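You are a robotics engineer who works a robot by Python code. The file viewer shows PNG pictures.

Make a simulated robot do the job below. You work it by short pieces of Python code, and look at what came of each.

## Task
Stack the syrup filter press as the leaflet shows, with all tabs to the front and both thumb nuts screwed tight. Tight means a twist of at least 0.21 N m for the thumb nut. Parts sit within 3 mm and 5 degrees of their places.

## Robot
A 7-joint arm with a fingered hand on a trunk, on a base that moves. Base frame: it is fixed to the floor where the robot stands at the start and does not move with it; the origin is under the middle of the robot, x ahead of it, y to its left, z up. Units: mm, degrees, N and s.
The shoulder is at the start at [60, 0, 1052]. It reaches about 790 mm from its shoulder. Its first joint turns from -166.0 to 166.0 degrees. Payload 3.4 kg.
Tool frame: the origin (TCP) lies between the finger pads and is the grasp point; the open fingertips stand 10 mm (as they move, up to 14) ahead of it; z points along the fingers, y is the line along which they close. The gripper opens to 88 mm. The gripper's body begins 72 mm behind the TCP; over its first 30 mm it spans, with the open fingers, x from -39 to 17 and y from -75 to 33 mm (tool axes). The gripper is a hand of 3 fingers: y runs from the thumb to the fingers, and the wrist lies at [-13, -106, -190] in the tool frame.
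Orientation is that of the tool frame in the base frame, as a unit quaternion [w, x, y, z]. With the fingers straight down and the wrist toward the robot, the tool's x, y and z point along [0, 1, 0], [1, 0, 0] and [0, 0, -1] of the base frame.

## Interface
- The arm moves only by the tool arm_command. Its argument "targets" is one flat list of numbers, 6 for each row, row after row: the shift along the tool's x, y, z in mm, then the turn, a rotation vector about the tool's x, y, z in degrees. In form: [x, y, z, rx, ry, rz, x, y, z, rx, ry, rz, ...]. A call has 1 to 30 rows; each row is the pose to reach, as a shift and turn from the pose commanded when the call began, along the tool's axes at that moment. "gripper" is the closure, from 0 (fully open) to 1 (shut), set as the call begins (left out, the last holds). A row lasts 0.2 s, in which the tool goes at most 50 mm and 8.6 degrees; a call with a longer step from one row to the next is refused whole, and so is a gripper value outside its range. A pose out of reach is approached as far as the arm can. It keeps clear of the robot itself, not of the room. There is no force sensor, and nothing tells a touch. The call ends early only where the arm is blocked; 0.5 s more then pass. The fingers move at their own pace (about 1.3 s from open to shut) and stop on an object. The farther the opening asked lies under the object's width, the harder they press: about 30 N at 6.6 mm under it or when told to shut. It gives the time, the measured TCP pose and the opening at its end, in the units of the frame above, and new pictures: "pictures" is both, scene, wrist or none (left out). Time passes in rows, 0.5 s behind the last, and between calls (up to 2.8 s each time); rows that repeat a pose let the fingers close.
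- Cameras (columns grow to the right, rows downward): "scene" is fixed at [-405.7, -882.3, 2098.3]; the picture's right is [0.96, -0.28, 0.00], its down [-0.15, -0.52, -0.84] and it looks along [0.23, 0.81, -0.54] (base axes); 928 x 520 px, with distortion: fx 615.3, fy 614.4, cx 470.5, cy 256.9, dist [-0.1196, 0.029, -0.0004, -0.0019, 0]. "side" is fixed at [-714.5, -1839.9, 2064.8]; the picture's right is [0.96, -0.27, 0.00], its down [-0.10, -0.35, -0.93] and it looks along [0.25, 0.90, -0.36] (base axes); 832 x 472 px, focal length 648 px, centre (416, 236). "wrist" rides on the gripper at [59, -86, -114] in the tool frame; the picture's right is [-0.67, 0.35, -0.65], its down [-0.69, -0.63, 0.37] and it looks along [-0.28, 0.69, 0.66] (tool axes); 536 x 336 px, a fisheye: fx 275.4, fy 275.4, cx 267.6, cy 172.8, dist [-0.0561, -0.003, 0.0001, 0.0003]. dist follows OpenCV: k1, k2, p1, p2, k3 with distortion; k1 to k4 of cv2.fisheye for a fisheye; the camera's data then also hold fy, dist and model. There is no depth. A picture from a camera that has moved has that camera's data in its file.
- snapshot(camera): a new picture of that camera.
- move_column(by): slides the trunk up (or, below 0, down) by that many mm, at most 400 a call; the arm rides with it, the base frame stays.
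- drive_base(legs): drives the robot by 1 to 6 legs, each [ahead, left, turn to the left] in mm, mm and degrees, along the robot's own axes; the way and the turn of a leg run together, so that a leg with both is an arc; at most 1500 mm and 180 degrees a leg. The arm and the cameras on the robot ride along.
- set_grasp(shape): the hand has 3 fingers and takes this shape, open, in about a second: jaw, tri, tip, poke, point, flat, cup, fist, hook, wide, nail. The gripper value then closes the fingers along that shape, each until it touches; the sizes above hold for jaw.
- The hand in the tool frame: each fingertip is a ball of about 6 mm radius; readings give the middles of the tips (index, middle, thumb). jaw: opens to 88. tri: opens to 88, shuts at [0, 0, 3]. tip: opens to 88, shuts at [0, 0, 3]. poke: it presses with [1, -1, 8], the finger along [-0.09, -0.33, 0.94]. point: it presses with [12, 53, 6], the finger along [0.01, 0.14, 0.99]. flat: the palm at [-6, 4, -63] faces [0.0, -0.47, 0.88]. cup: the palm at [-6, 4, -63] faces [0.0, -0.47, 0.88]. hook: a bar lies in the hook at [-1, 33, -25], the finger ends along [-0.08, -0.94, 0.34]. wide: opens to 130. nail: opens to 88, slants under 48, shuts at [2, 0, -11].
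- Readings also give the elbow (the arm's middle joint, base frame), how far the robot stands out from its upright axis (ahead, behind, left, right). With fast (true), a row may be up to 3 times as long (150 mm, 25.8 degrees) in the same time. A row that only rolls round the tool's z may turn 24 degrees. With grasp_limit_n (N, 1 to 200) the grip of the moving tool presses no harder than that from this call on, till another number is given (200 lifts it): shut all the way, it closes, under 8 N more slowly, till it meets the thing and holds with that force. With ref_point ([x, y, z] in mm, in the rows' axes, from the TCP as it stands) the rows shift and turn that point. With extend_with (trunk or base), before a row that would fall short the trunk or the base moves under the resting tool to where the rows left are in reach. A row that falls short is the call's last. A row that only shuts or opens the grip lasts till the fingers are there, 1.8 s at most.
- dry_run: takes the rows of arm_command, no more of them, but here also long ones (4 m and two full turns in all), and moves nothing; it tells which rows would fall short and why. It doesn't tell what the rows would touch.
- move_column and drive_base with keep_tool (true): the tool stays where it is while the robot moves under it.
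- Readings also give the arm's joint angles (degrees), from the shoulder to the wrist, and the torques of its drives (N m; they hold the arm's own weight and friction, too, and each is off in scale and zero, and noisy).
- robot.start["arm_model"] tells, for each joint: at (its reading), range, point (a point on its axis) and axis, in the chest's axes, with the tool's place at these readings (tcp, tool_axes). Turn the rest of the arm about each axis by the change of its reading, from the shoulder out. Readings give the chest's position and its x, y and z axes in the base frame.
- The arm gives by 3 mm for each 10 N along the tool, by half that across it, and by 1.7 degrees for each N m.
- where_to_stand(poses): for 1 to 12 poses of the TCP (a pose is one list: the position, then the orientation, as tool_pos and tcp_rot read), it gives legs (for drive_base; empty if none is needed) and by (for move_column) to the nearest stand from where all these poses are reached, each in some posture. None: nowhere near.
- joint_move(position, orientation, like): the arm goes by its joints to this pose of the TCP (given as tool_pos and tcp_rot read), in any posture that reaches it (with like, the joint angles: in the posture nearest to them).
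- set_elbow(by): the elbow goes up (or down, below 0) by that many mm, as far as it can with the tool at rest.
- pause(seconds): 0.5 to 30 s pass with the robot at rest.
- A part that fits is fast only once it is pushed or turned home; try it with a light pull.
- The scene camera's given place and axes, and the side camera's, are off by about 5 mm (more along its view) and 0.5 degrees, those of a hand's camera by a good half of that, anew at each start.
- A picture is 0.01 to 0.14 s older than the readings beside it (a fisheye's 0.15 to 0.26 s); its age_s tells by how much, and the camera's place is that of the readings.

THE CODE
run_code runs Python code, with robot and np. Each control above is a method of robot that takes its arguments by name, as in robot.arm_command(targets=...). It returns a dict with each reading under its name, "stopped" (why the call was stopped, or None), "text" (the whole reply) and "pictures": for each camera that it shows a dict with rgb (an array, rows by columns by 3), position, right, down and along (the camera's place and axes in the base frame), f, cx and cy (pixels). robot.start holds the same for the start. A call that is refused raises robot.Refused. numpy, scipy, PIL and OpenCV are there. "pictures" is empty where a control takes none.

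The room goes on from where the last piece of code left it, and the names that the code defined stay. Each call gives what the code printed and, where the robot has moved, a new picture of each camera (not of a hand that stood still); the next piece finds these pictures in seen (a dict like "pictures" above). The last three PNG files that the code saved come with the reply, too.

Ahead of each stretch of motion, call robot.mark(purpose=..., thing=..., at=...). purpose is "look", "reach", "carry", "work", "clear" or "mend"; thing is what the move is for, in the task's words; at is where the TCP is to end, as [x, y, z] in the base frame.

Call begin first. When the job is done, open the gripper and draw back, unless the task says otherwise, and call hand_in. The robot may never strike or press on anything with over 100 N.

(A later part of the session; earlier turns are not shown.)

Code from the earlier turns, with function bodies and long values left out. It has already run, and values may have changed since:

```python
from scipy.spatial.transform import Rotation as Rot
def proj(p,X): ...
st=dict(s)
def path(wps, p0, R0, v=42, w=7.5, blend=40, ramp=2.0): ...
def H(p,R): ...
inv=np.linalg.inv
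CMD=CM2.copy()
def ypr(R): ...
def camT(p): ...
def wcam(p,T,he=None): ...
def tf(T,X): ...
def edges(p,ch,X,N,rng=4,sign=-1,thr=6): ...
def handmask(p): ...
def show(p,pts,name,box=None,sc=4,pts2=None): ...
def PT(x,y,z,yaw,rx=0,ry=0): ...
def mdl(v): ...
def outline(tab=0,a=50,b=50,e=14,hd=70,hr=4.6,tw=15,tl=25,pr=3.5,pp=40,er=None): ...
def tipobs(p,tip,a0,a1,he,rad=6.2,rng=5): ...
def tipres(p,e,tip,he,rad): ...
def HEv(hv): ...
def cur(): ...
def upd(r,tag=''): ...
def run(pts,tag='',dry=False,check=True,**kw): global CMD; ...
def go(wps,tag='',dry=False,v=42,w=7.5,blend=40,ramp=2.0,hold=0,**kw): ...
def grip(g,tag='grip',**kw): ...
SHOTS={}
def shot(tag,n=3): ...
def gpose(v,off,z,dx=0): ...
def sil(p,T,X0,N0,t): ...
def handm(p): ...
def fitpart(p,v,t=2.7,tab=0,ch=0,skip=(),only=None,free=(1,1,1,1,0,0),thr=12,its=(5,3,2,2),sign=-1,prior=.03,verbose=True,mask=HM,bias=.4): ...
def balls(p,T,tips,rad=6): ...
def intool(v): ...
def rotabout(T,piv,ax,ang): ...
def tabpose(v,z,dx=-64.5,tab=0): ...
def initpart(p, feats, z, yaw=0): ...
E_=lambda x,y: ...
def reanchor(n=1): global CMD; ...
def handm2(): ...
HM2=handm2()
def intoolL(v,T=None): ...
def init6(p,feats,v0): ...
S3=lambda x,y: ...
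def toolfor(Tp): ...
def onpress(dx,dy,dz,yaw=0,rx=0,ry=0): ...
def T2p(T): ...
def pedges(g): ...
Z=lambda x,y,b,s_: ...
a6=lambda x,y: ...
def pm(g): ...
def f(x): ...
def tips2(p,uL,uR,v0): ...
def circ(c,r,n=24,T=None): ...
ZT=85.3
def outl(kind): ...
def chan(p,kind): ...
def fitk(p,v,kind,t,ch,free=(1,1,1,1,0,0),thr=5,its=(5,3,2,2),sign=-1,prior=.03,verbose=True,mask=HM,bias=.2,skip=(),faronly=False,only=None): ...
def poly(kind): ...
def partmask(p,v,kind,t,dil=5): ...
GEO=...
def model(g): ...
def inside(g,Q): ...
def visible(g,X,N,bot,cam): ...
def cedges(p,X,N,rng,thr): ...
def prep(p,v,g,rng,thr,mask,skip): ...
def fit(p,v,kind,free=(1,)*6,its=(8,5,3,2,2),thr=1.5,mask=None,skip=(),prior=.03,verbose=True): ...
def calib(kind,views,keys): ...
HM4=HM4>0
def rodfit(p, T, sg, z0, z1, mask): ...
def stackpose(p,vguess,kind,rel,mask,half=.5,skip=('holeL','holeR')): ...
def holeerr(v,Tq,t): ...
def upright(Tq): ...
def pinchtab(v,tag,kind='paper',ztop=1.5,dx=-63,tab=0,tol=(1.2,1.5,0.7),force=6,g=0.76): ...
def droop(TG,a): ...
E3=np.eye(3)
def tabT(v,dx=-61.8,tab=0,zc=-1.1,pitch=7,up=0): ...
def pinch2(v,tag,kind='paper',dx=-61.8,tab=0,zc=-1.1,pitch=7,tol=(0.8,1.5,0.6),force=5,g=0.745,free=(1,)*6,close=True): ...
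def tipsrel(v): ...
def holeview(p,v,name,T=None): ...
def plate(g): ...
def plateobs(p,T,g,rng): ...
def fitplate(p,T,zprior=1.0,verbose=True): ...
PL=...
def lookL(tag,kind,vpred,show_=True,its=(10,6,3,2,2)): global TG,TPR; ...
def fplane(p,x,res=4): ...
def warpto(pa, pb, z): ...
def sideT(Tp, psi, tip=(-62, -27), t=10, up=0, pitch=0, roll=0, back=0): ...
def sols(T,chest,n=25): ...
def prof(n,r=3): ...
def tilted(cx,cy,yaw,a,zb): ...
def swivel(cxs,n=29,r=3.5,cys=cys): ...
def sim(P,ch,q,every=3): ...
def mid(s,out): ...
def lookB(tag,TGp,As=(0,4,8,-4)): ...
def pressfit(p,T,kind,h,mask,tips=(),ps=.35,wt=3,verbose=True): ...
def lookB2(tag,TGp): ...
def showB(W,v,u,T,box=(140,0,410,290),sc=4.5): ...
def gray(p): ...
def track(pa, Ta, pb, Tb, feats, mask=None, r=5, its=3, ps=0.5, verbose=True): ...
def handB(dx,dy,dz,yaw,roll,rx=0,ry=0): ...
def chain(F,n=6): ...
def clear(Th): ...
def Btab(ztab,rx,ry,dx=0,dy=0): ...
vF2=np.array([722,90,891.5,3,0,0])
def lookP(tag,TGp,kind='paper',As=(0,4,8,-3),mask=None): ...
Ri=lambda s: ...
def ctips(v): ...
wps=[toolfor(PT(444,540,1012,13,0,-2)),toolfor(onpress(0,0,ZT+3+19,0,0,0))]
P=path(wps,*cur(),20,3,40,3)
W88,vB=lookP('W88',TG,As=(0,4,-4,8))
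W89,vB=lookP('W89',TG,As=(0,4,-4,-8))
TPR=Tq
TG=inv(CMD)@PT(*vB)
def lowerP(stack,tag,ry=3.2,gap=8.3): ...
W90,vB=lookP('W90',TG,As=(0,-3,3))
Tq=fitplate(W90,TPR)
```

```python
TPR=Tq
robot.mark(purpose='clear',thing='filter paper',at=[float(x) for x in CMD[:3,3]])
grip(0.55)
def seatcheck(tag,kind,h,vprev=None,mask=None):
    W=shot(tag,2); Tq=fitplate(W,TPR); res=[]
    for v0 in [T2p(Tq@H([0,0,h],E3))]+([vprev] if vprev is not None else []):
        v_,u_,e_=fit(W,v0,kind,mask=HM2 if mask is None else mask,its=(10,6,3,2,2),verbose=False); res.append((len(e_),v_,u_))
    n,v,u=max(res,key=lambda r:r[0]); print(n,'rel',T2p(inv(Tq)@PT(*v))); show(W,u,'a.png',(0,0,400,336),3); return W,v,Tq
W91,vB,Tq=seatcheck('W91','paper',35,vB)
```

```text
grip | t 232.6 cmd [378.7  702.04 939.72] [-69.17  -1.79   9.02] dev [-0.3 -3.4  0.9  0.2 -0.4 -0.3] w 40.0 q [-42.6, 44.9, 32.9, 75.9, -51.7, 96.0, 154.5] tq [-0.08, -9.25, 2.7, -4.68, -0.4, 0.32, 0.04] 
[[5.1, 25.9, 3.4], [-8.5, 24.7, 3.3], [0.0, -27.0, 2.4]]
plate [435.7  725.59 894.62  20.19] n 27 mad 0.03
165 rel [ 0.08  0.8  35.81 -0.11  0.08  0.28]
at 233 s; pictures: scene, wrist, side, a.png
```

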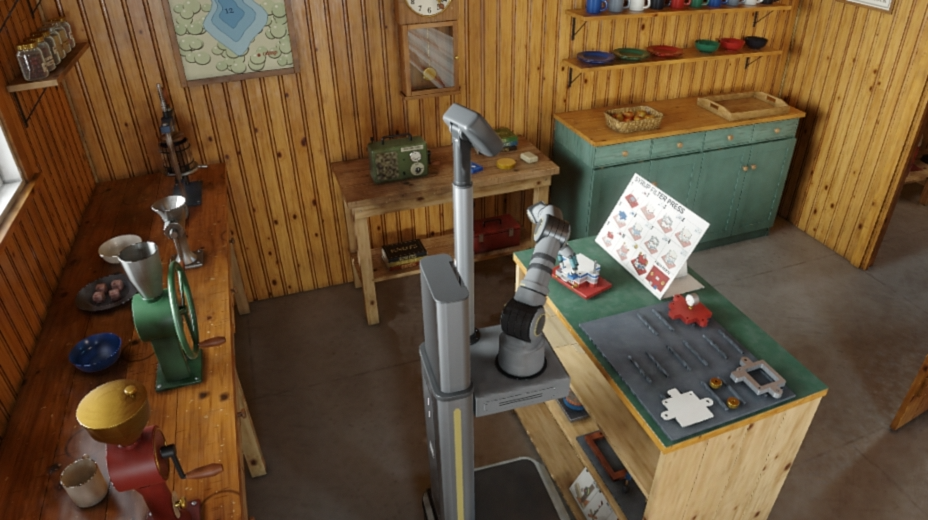

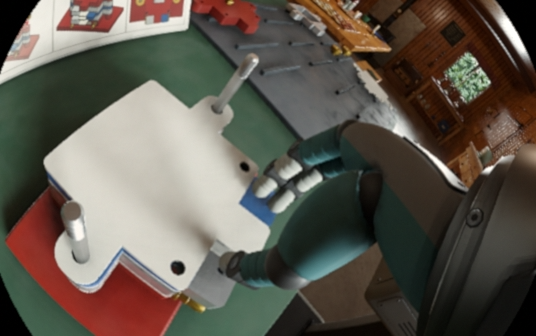

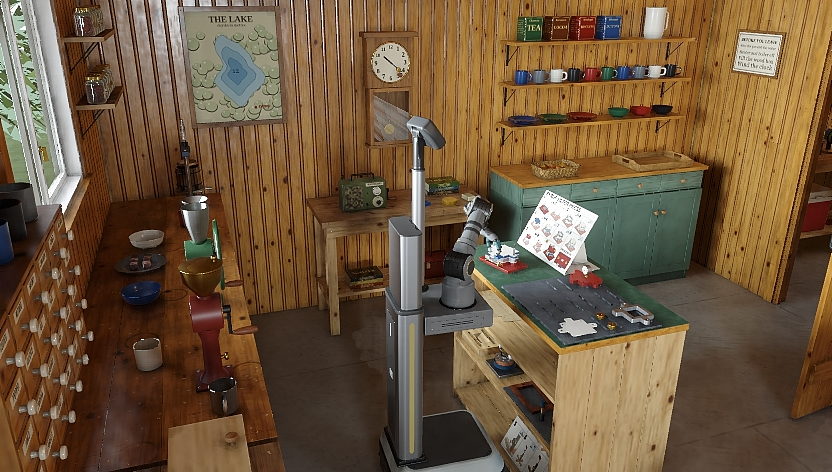

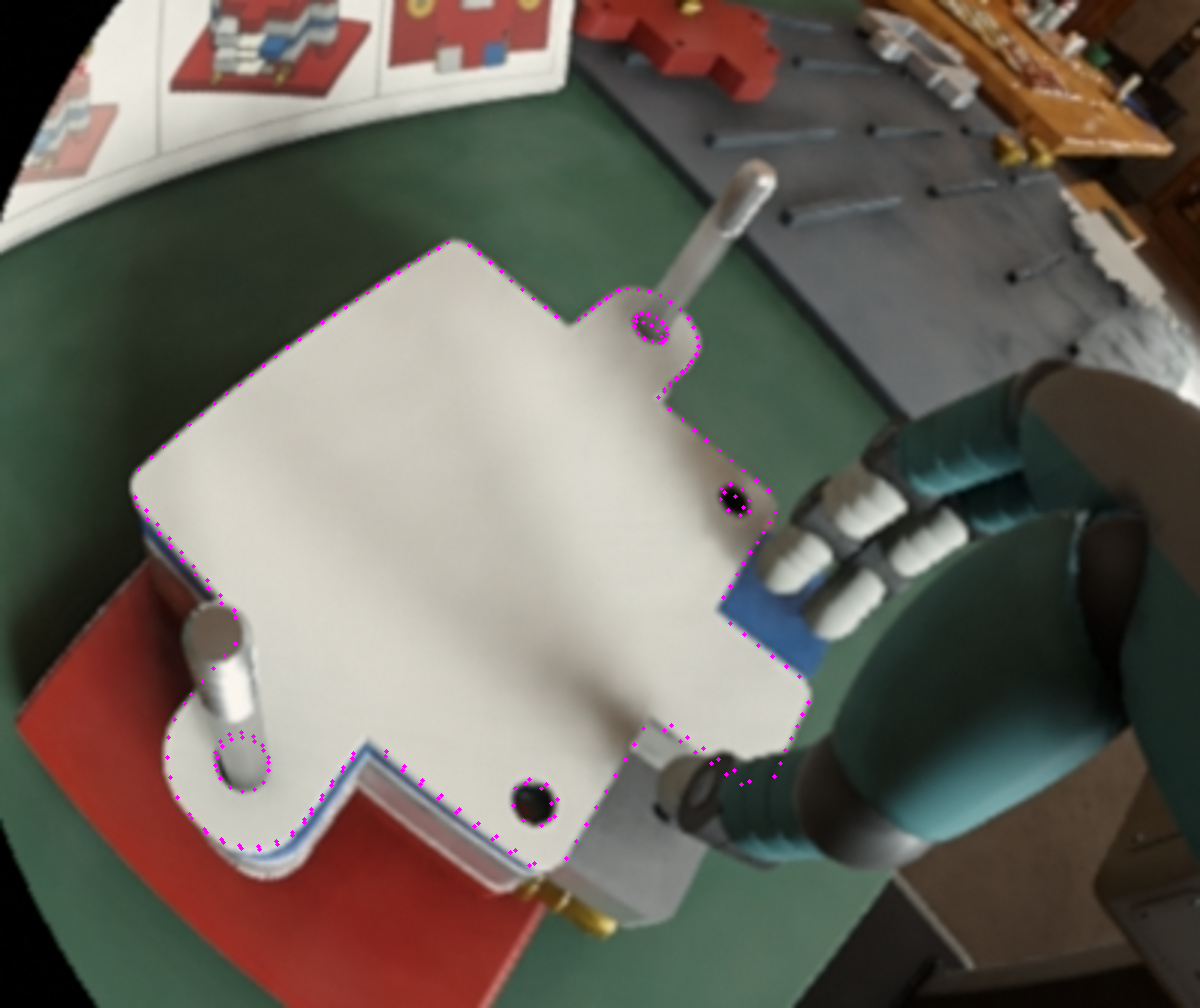

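```python
STACK=[3,16,3,10,3]; TPR=Tq
pg,Rg=gpose(vF2,1.5,918,dx=-42)
robot.mark(purpose='reach',thing='frame',at=[float(x) for x in gpose(vF2,1.5,886,dx=-42)[0]])
p0,R0=cur(); rv=Rot.from_matrix(R0.T@Rg).as_rotvec(); Ri=lambda s:R0@Rot.from_rotvec(rv*s).as_matrix()
wps=[(p0+[-8,-6,45],R0),(np.array([395,610,1005.]),Ri(.15)),(np.array([650,140,975.]),Ri(.95)),(pg,Rg)]
P=path(wps,p0,R0,44,7,40,2); print(len(P)); sim(P,np.array(st['chest position']),np.array(st['joint angles']),4)
run(P,'preF2',gripper=0.58); print(st['elbow'])
W92=shot('W92',2); vF,u,e=fit(W92,vF2,'frame',mask=HM4,its=(20,14,8,5,3,2,2)); tipsrel(vF)
show(W92,u,'a.png',(0,0,536,336),2.5,balls(W92,CMD,st['fingertips']))
```

```text
20
0 [-43.  44.  33.  75. -51.  98. 153.] 0.0 [ 218.  500. 1223.]
4 [-22.  15.  34. 105. -49.  78. 130.] 0.0 [ 164.  403. 1299.]
8 [ -3.   3.  21. 120. -50.  44.  95.] 0.0 [ 126.  364. 1314.]
12 [ 24.  14.  19. 108. -28.  23.  36.] 0.0 [ 172.  323. 1301.]
16 [ 47.  46.  38.  68. -17.  38. -15.] 0.0 [ 239.  212. 1215.]
19 [ 40.  71.  39.  32. -18.  50. -31.] 0.0 [ 291.  201. 1115.]
preF2 | t 237.2 cmd [679.98  89.3  918.  ] [3. 0. 0.] dev [-1.7 -0.7 -4.2  0.5 -0.5 -0.2] w 37.6 q [40.9, 70.0, 37.1, 34.3, -15.5, 48.8, -32.0] tq [-0.48, -11.85, 3.39, -4.8, 0.4, -0.31, -0.01] 
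[287.0, 198.1, 1118.0]
fit frame [720.78  92.7  896.02   4.04  -0.19   0.65   0.52] n 150 mad 0.09
tips in part [[-16.8, 4.1, 18.6], [-18.1, -10.3, 18.6], [-66.8, -0.3, 18.7]]
at 237 s; pictures: scene, wrist, side, a.png
```

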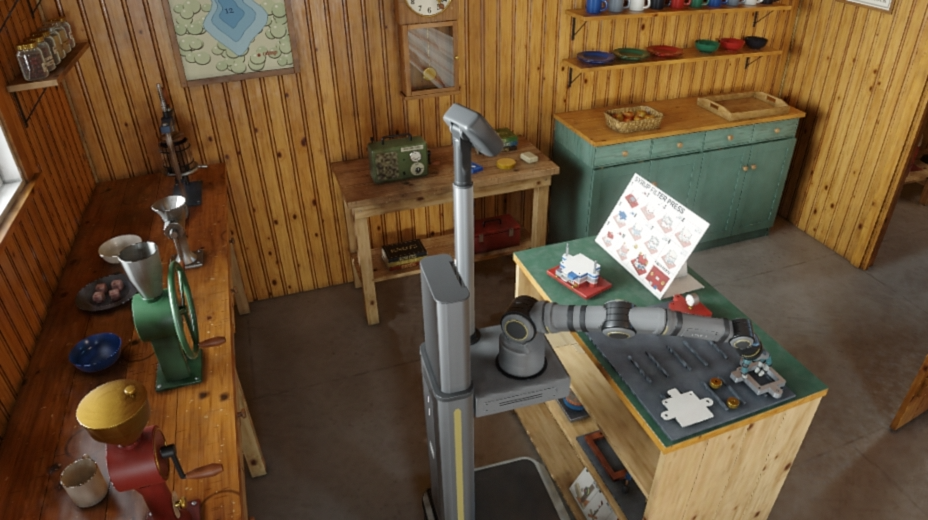

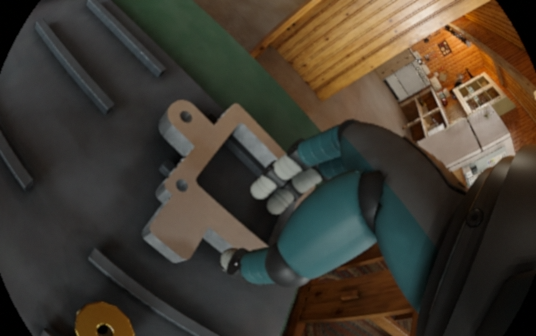

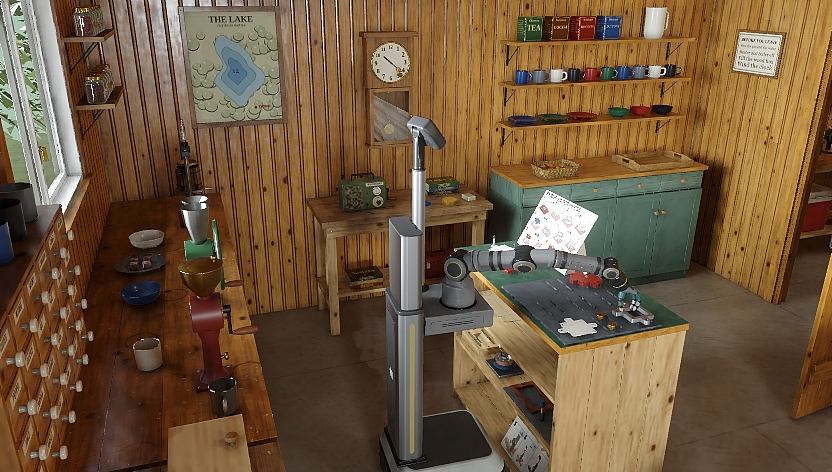

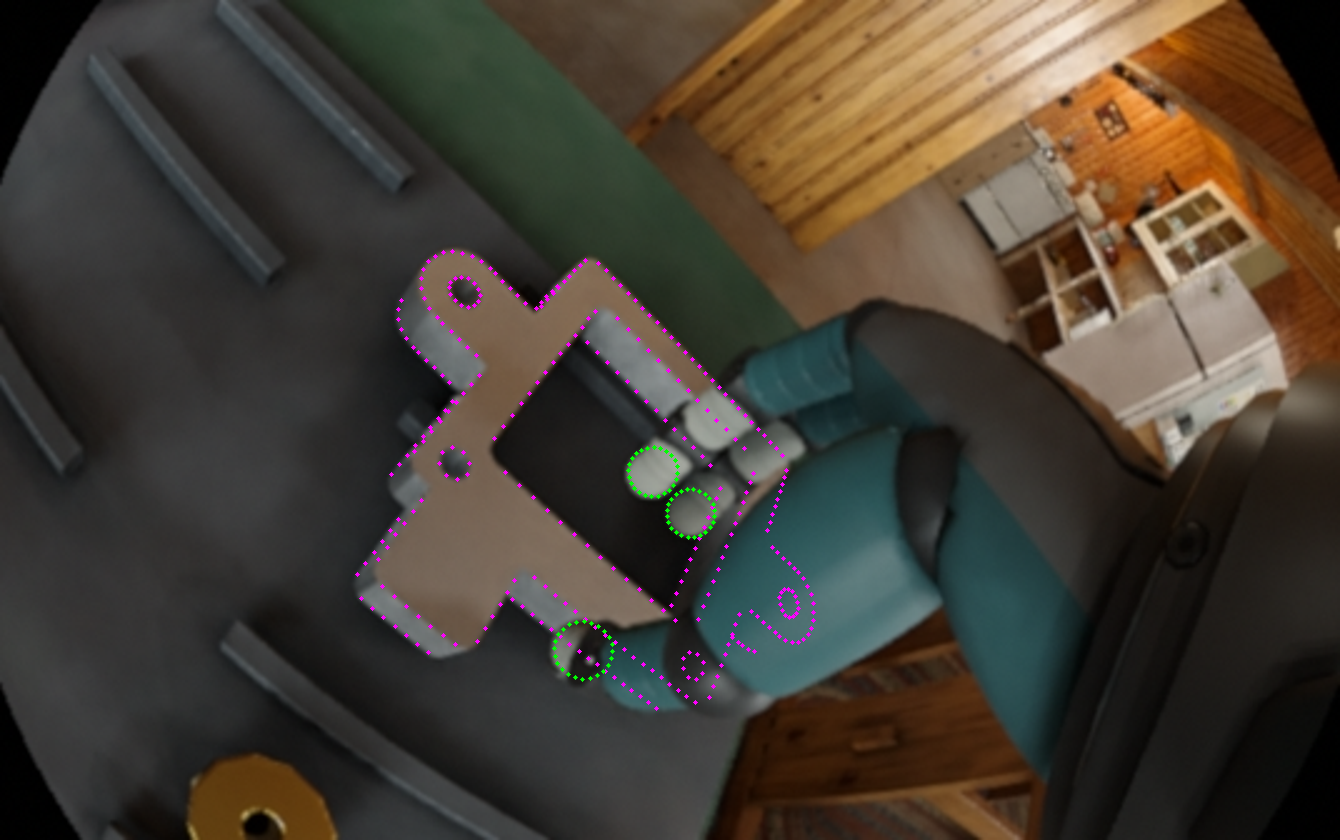

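```python
pg,Rg=gpose(vF,1.5,vF[2]+.5-3,dx=-41.7); pg=np.array(pg)
go([(pg+[0,0,10],Rg),(pg,Rg)],'atF2',v=8,ramp=1.5,blend=4,gripper=0.62)
W93=shot('W93',2); vF,u,e=fit(W93,vF,'frame',mask=HM4,its=(8,5,3,2,2)); tipsrel(vF)
show(W93,u,'a.png',(0,0,536,336),2.5,balls(W93,CMD,st['fingertips']))
```

```text
atF2 | t 239.3 cmd [679.08  91.26 893.52] [4.04 0.   0.  ] dev [-0.7  0.6 -1.4  0.7 -0.3 -0.2] w 33.8 q [41.6, 71.2, 37.3, 36.5, -15.2, 46.2, -33.8] tq [0.17, -12.26, 3.06, -4.67, 0.29, -0.37, 0.05] 
fit frame [720.76  93.17 893.82   4.01  -0.27   0.48   0.5 ] n 149 mad 0.09
tips in part [[-18.6, 6.2, -2.6], [-18.5, -8.2, -3.2], [-63.7, 0.0, -3.2]]
at 239 s; pictures: scene, wrist, side, a.png
```

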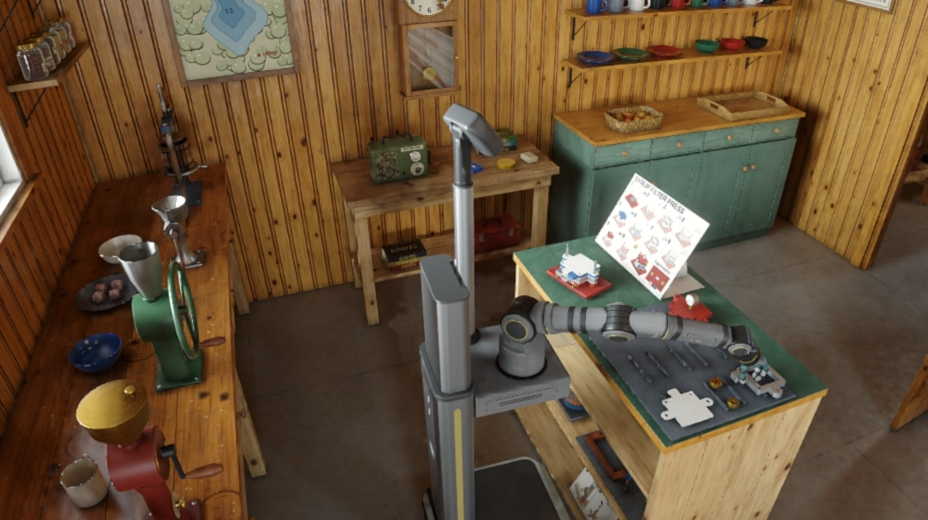

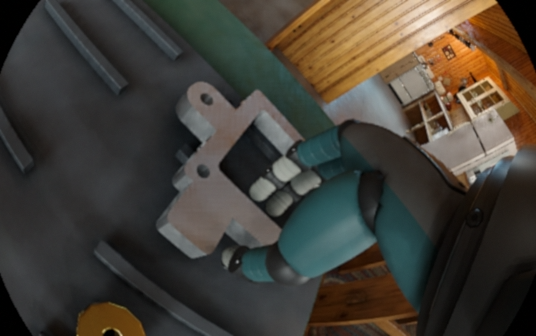

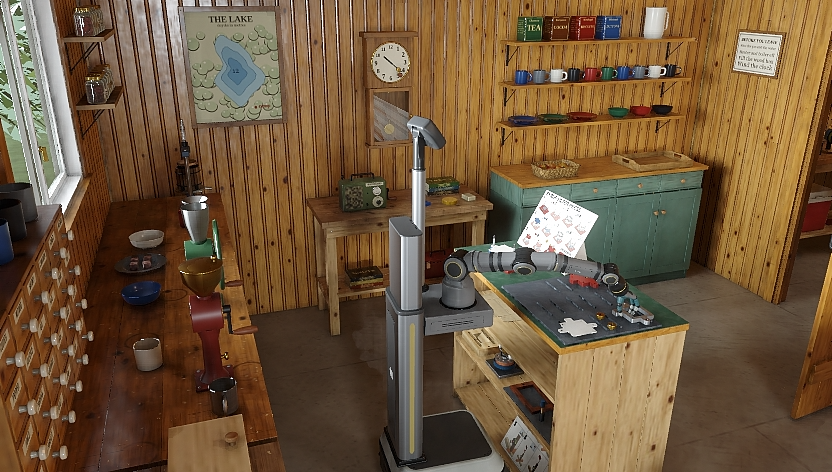

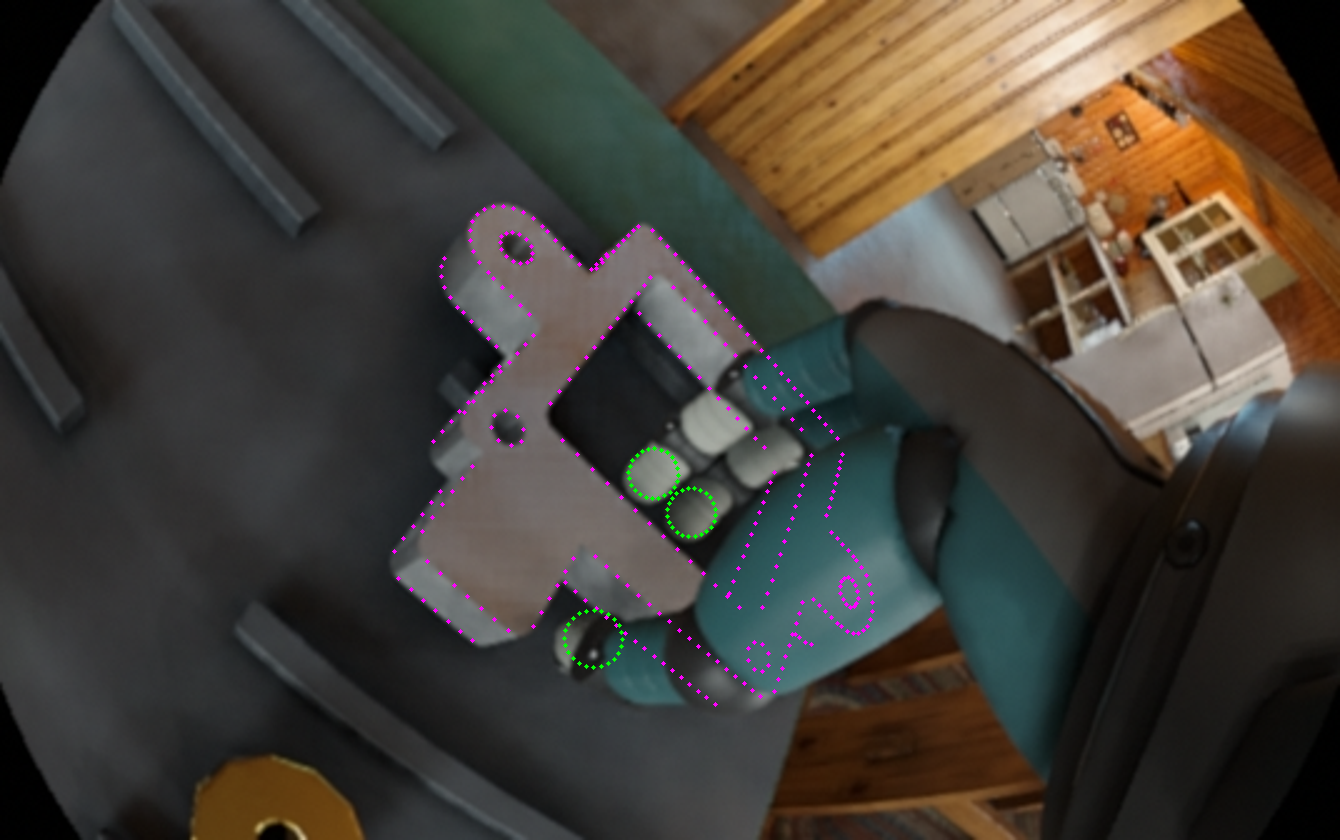

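```python
for k,a in [('W31',0),('W32',7),('W33',9.5),('W34',9.5),('W35',5)]:
    p=SHOTS[k]; T=p['T']@inv(H(*gpose(np.zeros(6),1.5,-5,dx=-42)))@H([-42,0,-8],E3)@PT(0,0,0,0,0,a)@H([42,0,8],E3)
    v_,u_,e_=fit(p,T2p(T),'frame',mask=HM4,its=(12,8,5,3,2,2),verbose=False); print(k,len(e_),v_,tf(inv(PT(*v_))@p['T'],p['tips']).round(1).tolist())
go([(CMD[:3,3]+[0,0,-3.2],CMD[:3,:3])],'fixF2',v=4,ramp=.5)
W94=shot('W94',2); vF,u,e=fit(W94,vF,'frame',mask=HM4,its=(8,5,3,2,2)); tipsrel(vF)
```

```text
W31 144 [591.75 254.97 894.03   3.24   0.08   0.84] [[-28.7, 7.4, -11.1], [-29.4, -9.4, -10.5], [-52.9, 0.6, -8.8]]
W32 143 [592.8  256.5  919.16   4.94   0.2    7.04] [[-28.9, 6.8, -9.4], [-28.9, -10.4, -9.4], [-53.3, 0.8, -9.8]]
W33 147 [ 435.35  720.79 1011.01   18.83   -1.96    2.86] [[-28.8, 4.6, -8.4], [-29.0, -7.7, -8.6], [-52.9, 0.8, -10.2]]
W34 135 [ 437.73  722.93 1001.12   19.28   -0.49   -0.27] [[-28.5, 5.1, -8.4], [-28.4, -7.8, -7.1], [-52.6, 1.1, -10.2]]
W35 139 [434.82 723.9  979.92  20.3    0.23  -4.86] [[-29.9, 5.5, -9.8], [-28.4, -7.5, -9.7], [-52.2, 1.4, -10.9]]
fixF2 | t 240.2 cmd [679.08  91.26 890.32] [4.04 0.   0.  ] dev [-2.5 -1.  -1.8  0.7 -0.3 -0.2] w 33.8 q [42.0, 71.3, 37.4, 37.3, -15.1, 45.6, -34.0] tq [-0.33, -11.51, 3.24, -5.08, 0.32, -0.34, 0.02] 
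fit frame [722.54  93.29 893.85   4.02  -0.24   0.39   0.52] n 149 mad 0.11
tips in part [[-20.4, 6.2, -5.8], [-20.3, -8.1, -6.4], [-65.5, 0.0, -6.4]]
at 240 s; pictures: scene, wrist, side
```

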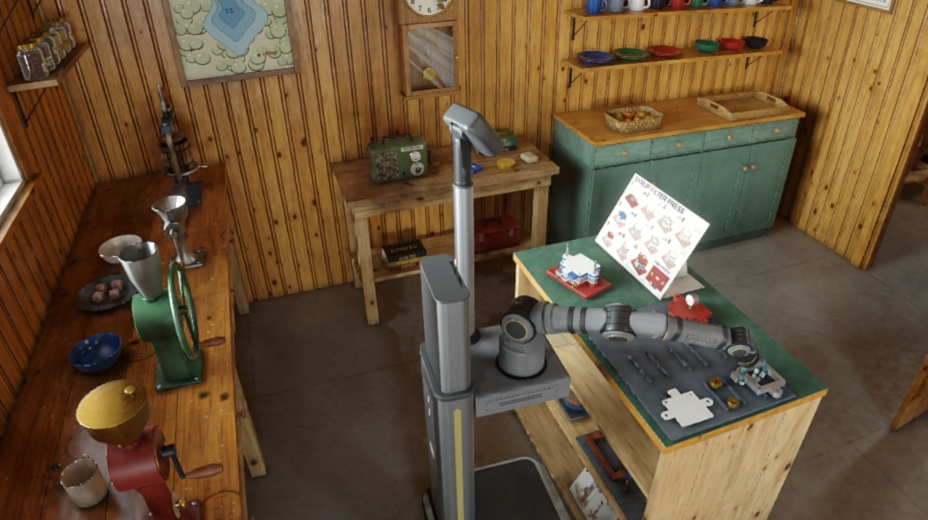

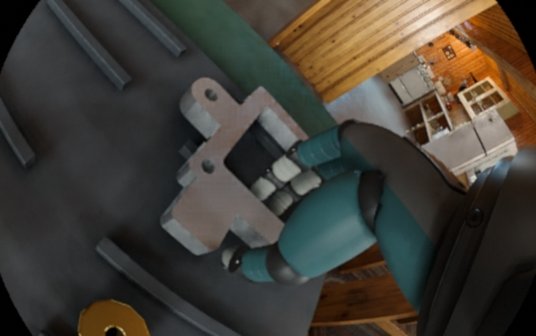

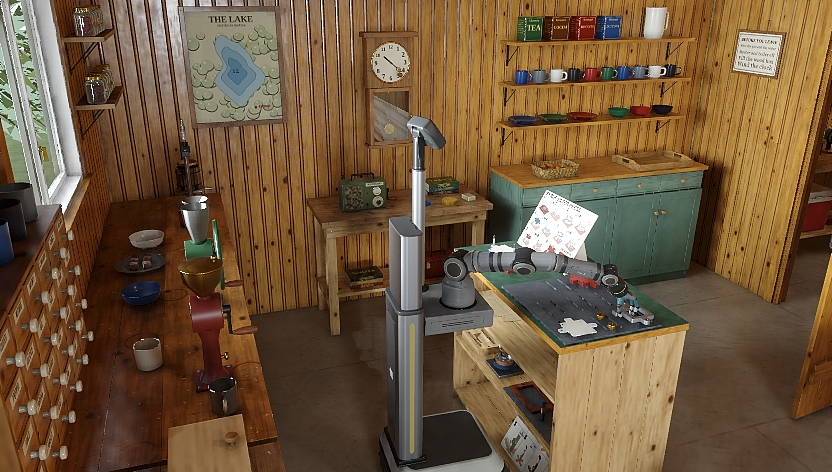

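```python
grip(0.92,grasp_limit_n=20)
W95=shot('W95',2); vF,u,e=fit(W95,vF,'frame',mask=HM4,its=(8,5,3,2,2)); tipsrel(vF); TG=inv(CMD)@PT(*vF)
robot.mark(purpose='carry',thing='frame',at=[float(x) for x in toolfor(onpress(0,0,51))[0]])
go([(CMD[:3,3]+[-3,2,32],CMD[:3,:3])],'liftF2',v=7,ramp=1.5)
def droopF(TG,a): return TG@H([-42,0,-8],E3)@PT(0,0,0,0,0,a)@H([42,0,8],E3)
def lookF(tag,TGp,As=(0,4,8,-4)):
    W=shot(tag,3); res=[]
    for a in As:
        v_,u_,e_=fit(W,T2p(CMD@droopF(TGp,a)),'frame',mask=HM4,its=(12,8,5,3,2,2),verbose=False); res.append((len(e_),v_,u_))
    n,v,u=max(res,key=lambda r:r[0]); print('frame',v,n,'change in hand',T2p(inv(TGp)@inv(CMD)@PT(*v))); tipsrel(v); print(st['fingertips'])
    show(W,u,'a.png',(0,0,400,336),3,balls(W,CMD,st['fingertips'])); return W,v,u
W96,vF,u=lookF('W96',TG,(4,8,12))
```

```text
grip | t 241.6 cmd [679.08  91.26 890.32] [4.04 0.   0.  ] dev [-1.6 -0.9 -2.4  0.7 -0.3 -0.2] w 14.3 q [41.9, 71.5, 37.4, 37.0, -15.1, 45.6, -34.1] tq [-0.36, -12.24, 3.2, -5.48, 0.33, -0.33, 0.01] 
[[4.8, 11.8, 3.0], [-10.1, 11.8, 1.3], [-0.2, -12.2, 1.7]]
fit frame [720.2   93.06 894.7    3.99  -0.21   0.48   0.56] n 150 mad 0.1
tips in part [[-29.3, 5.9, -7.6], [-29.3, -9.0, -6.0], [-53.3, 0.9, -6.5]]
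liftF2 | t 243.4 cmd [676.08  93.26 922.32] [4.04 0.   0.  ] dev [-2.8 -3.3 -2.   0.7 -0.3 -0.2] w 13.7 q [42.5, 67.4, 37.3, 38.4, -14.7, 48.2, -32.9] tq [0.03, -13.41, 4.32, -6.29, 0.59, -0.51, 0.02] 
frame [718.37  95.7  921.44   4.89  -1.32   7.56] 152 change in hand [ 1.26  0.58 -5.24  0.9  -1.11  7.07]
tips in part [[-29.9, 5.9, -6.0], [-29.0, -8.3, -5.9], [-53.7, 1.7, -6.7]]
[[4.8, 11.8, 3.0], [-9.4, 13.0, 2.7], [0.3, -11.8, 0.5]]
at 243 s; pictures: scene, wrist, side, a.png
```

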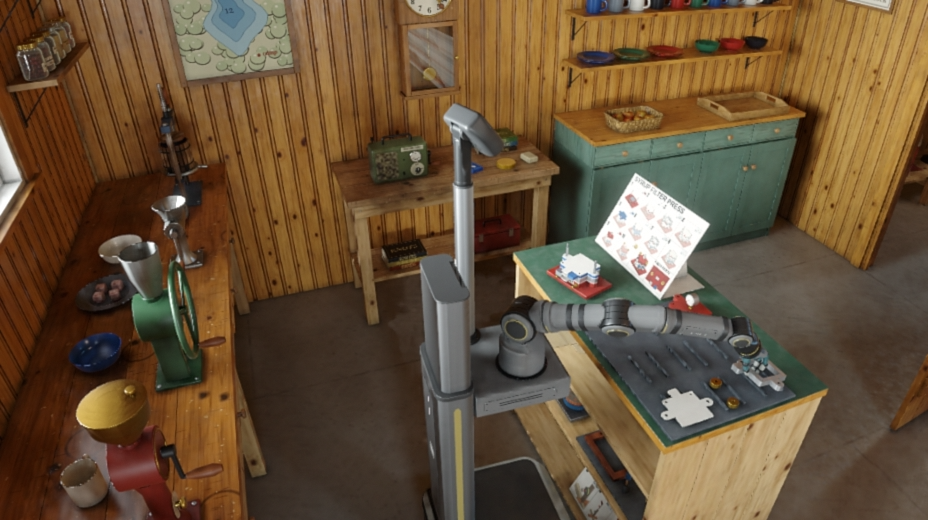

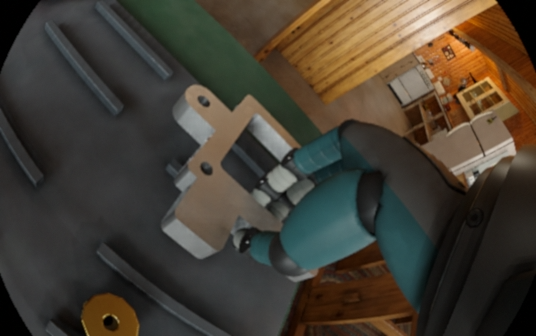

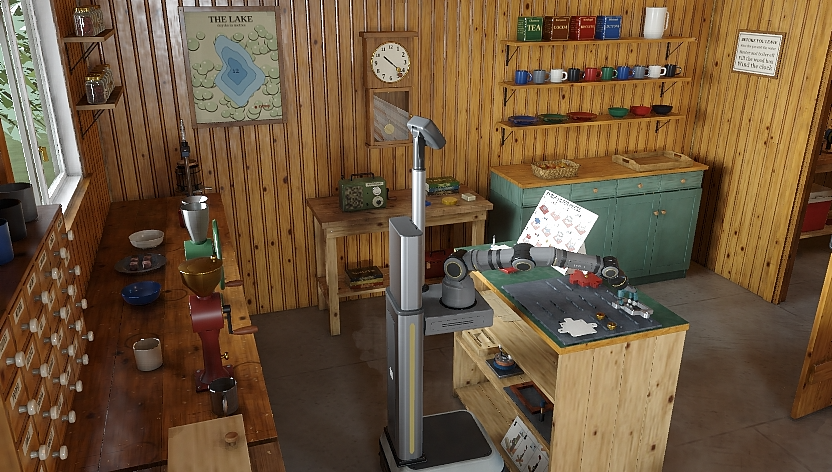

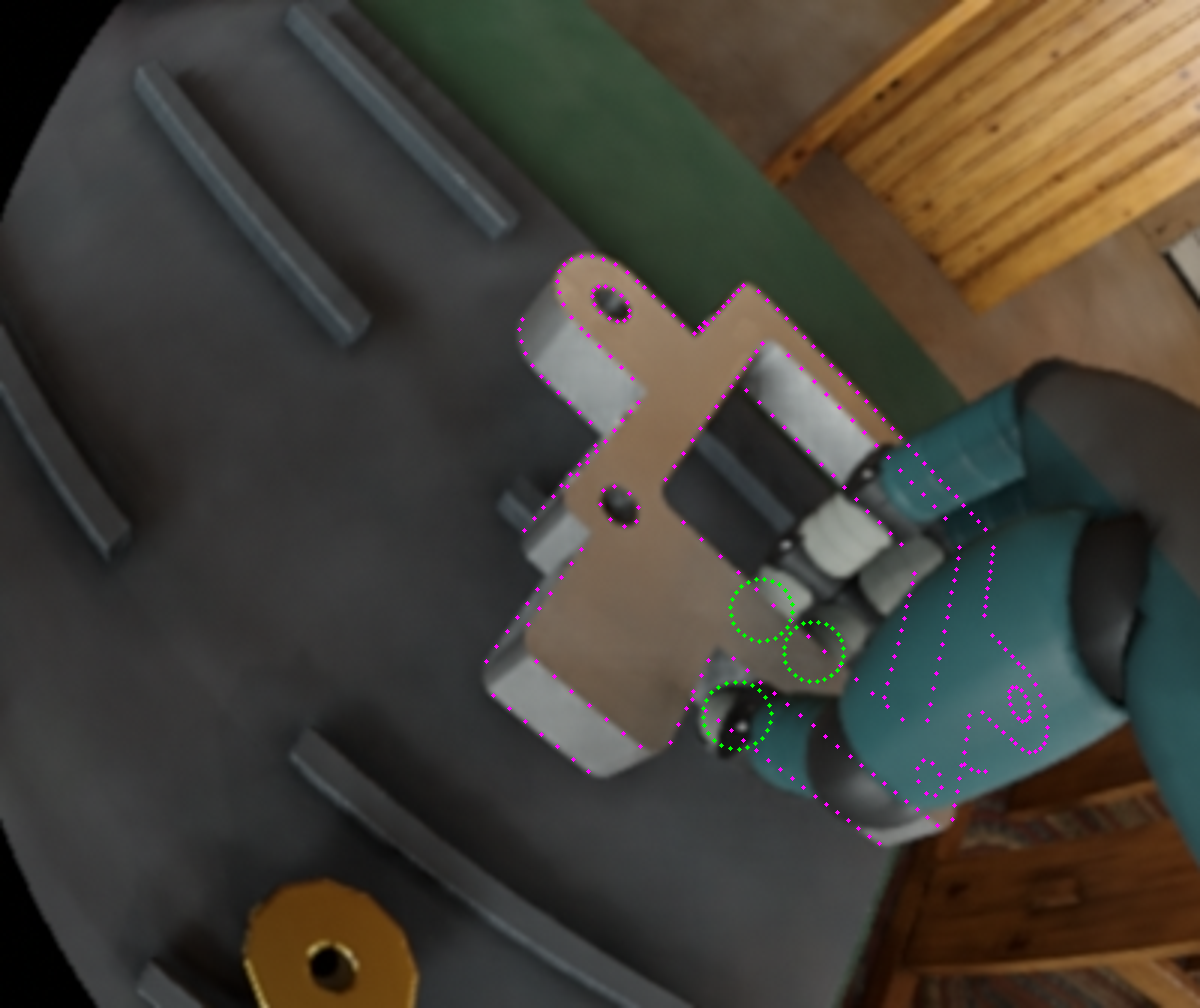

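```python
TG=droopF(inv(CMD)@PT(*vF),1.5)
wps=[toolfor(PT(670,150,955,6,-.5,4)),toolfor(PT(490,480,1022,15,0,0)),toolfor(onpress(0,0,ZT+16+19,0,0,0))]
P=path(wps,*cur(),28,3,80,3.5); print(len(P)); sim(P,np.array(st['chest position']),np.array(st['joint angles']),6)
run(P,'toPress'); print(st['elbow'])
W97,vF,u=lookF('W97',TG)
m=HM4|partmask(W97,vF,'frame',16)
Tq=fitplate(W97,TPR); h=holeerr(vF,Tq,16)
def showT(W,u,T,box=(60,20,380,336),sc=4,h=None,kind='paper'):
    h=sum(STACK) if h is None else h; X0=model(GEO[kind])[0]; X0=X0[:len(X0)//2]
    pts2=np.r_[np.concatenate([proj(W,circ([0,s*68.05,z],r_,12,T)) for s in(1,-1) for z,r_ in((ZT,2.75),)]),proj(W,tf(T,plate(PL)[0])),proj(W,tf(T@H([0,0,h],E3),X0[::2]))]
    show(W,u,'a.png',box,sc,pts2)
showT(W97,u,Tq)
```

```text
29
0 [ 44.  64.  37.  43. -15.  46. -32.] 0.0 [ 278.  193. 1142.]
6 [ 62.  34.  50.  96.  -6.  22. -28.] 0.0 [ 185.  214. 1257.]
12 [ 95.  12.  92. 124.   9.  14. -26.] 0.0 [ 115.  292. 1309.]
18 [122.  17. 147. 135. -48.  19.  48.] 0.0 [  75.  296. 1311.]
24 [ 97.   1. 147. 122. -54.  27.  75.] 0.0 [ 107.  371. 1314.]
28 [ 91. -10. 147. 112. -46.  29.  74.] 0.0 [ 106.  420. 1305.]
toPress | t 250.3 cmd [ 395.69  712.17 1010.24] [19.25 -9.04  1.46] dev [-1.  -2.9  0.7  0.4 -0.3 -0.1] w 12.4 q [74.1, -11.7, 127.8, 112.9, -39.6, 26.1, 69.6] tq [0.0, 5.88, -1.46, -6.69, -0.42, -0.39, 0.0] 
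[88.6, 426.5, 1304.6]
frame [ 434.88  725.23 1014.45   20.3    -2.27    0.2 ] 137 change in hand [-0.89 -0.06 -0.47  0.11 -2.27  0.2 ]
tips in part [[-29.6, 4.8, -5.1], [-29.0, -6.7, -6.5], [-52.3, 0.9, -8.3]]
[[3.4, 11.3, 2.9], [-8.2, 12.0, 3.6], [-1.0, -11.5, 2.1]]
plate [438.05 723.85 894.86  20.17] n 49 mad 0.04
hole-tip [[-2.72  1.71 15.6 ]
 [-2.39  1.81 20.99]] rel [ -2.5    2.39 119.59   0.14  -2.27   0.2 ]
at 250 s; pictures: scene, wrist, side, a.png
```

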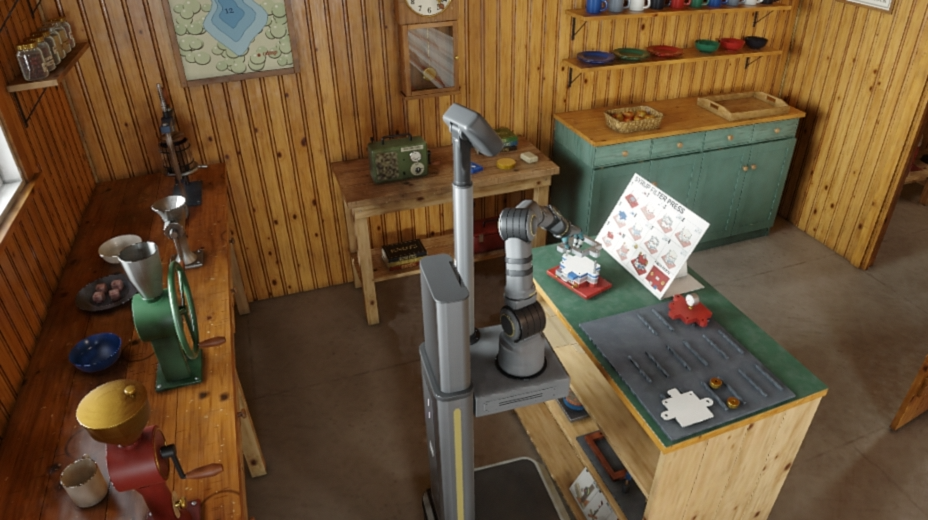

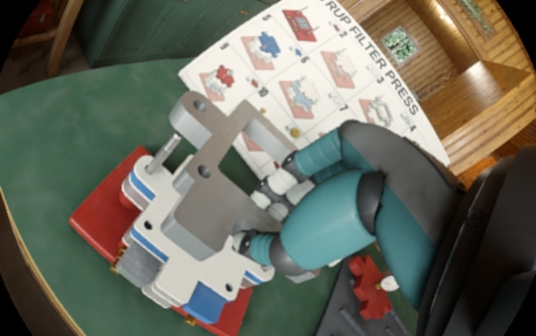

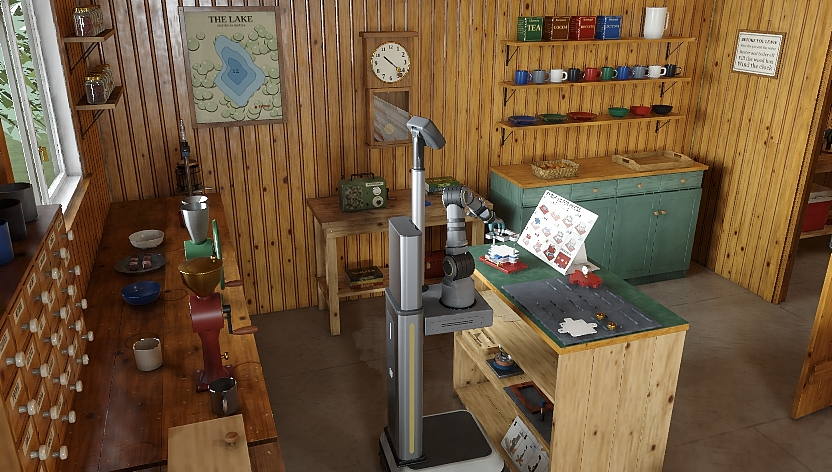

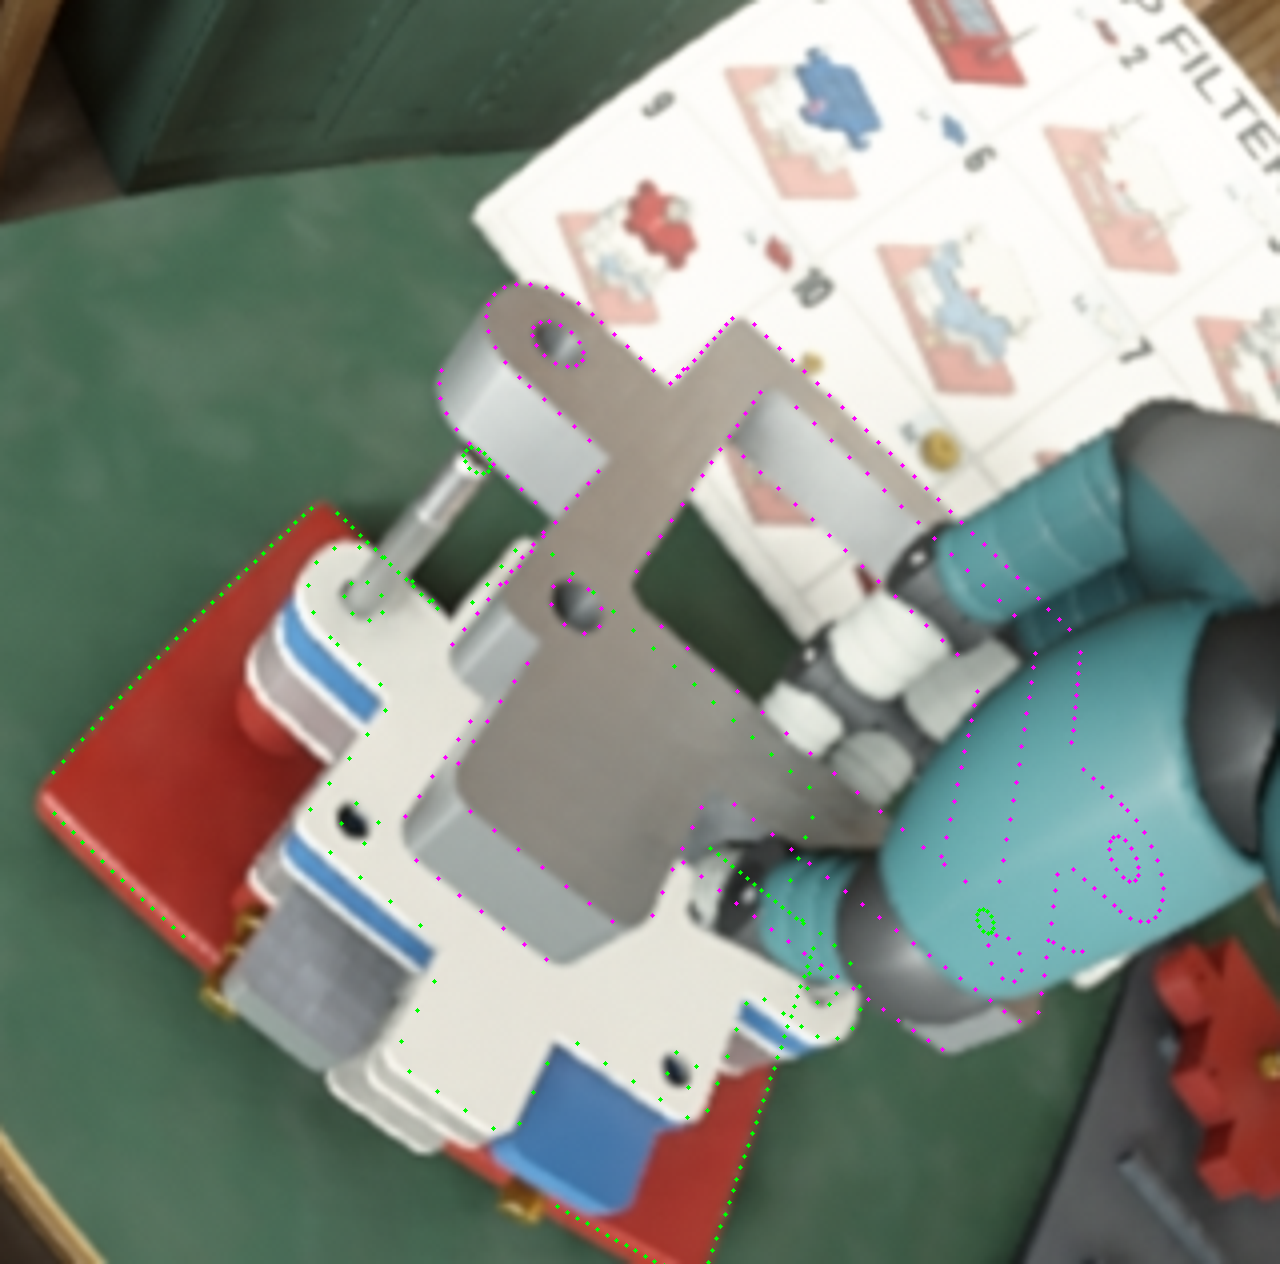

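```python
TPR=Tq; TG=inv(CMD)@PT(*vF)
go([toolfor(onpress(0,0,ZT+16+5,0,.2,1))],'alignF2',v=5,w=1.5,ramp=1.5)
W98,vF,u=lookF('W98',TG,(0,2,-2))
Tq=fitplate(W98,TPR); h=holeerr(vF,Tq,16)
m=HM4|partmask(W98,vF,'frame',16); Tq2=pressfit(W98,Tq,'paper',35.5,m); holeerr(vF,Tq2,16)
showT(W98,u,Tq)
```

```text
alignF2 | t 251.7 cmd [398.71 711.03 997.6 ] [18.72 -8.18  3.94] dev [-1.5 -2.   2.6  0.2 -0.5  0. ] w 12.4 q [75.9, -12.7, 128.0, 114.2, -37.4, 22.1, 69.2] tq [-0.33, 5.84, -1.91, -6.58, -0.42, -0.5, 0.08] 
frame [ 438.22  722.66 1001.28   17.98    0.38    1.  ] 147 change in hand [-0.25 -1.17  0.12 -2.18  0.22 -0.01]
tips in part [[-29.6, 4.8, -5.3], [-28.5, -6.7, -6.5], [-52.6, 0.7, -8.7]]
[[3.4, 11.3, 2.9], [-8.2, 12.0, 3.6], [-0.4, -12.0, 2.4]]
plate [436.28 724.33 892.63  19.98] n 48 mad 0.05
hole-tip [[ 3.36 -2.16  7.81]
 [-1.4  -2.07  6.9 ]] rel [  1.26  -2.23 108.66  -2.     0.38   1.  ]
press [437.18 724.28 892.33  20.     0.43   1.04   0.43  -1.62   1.18] n 61 48 mad 0.22 []
hole-tip [[ 0.86 -1.1   7.64]
 [-3.93 -1.02  7.67]] rel [ -1.55  -1.06 108.95  -2.01  -0.01  -0.06]
at 252 s; pictures: scene, wrist, side, a.png
```

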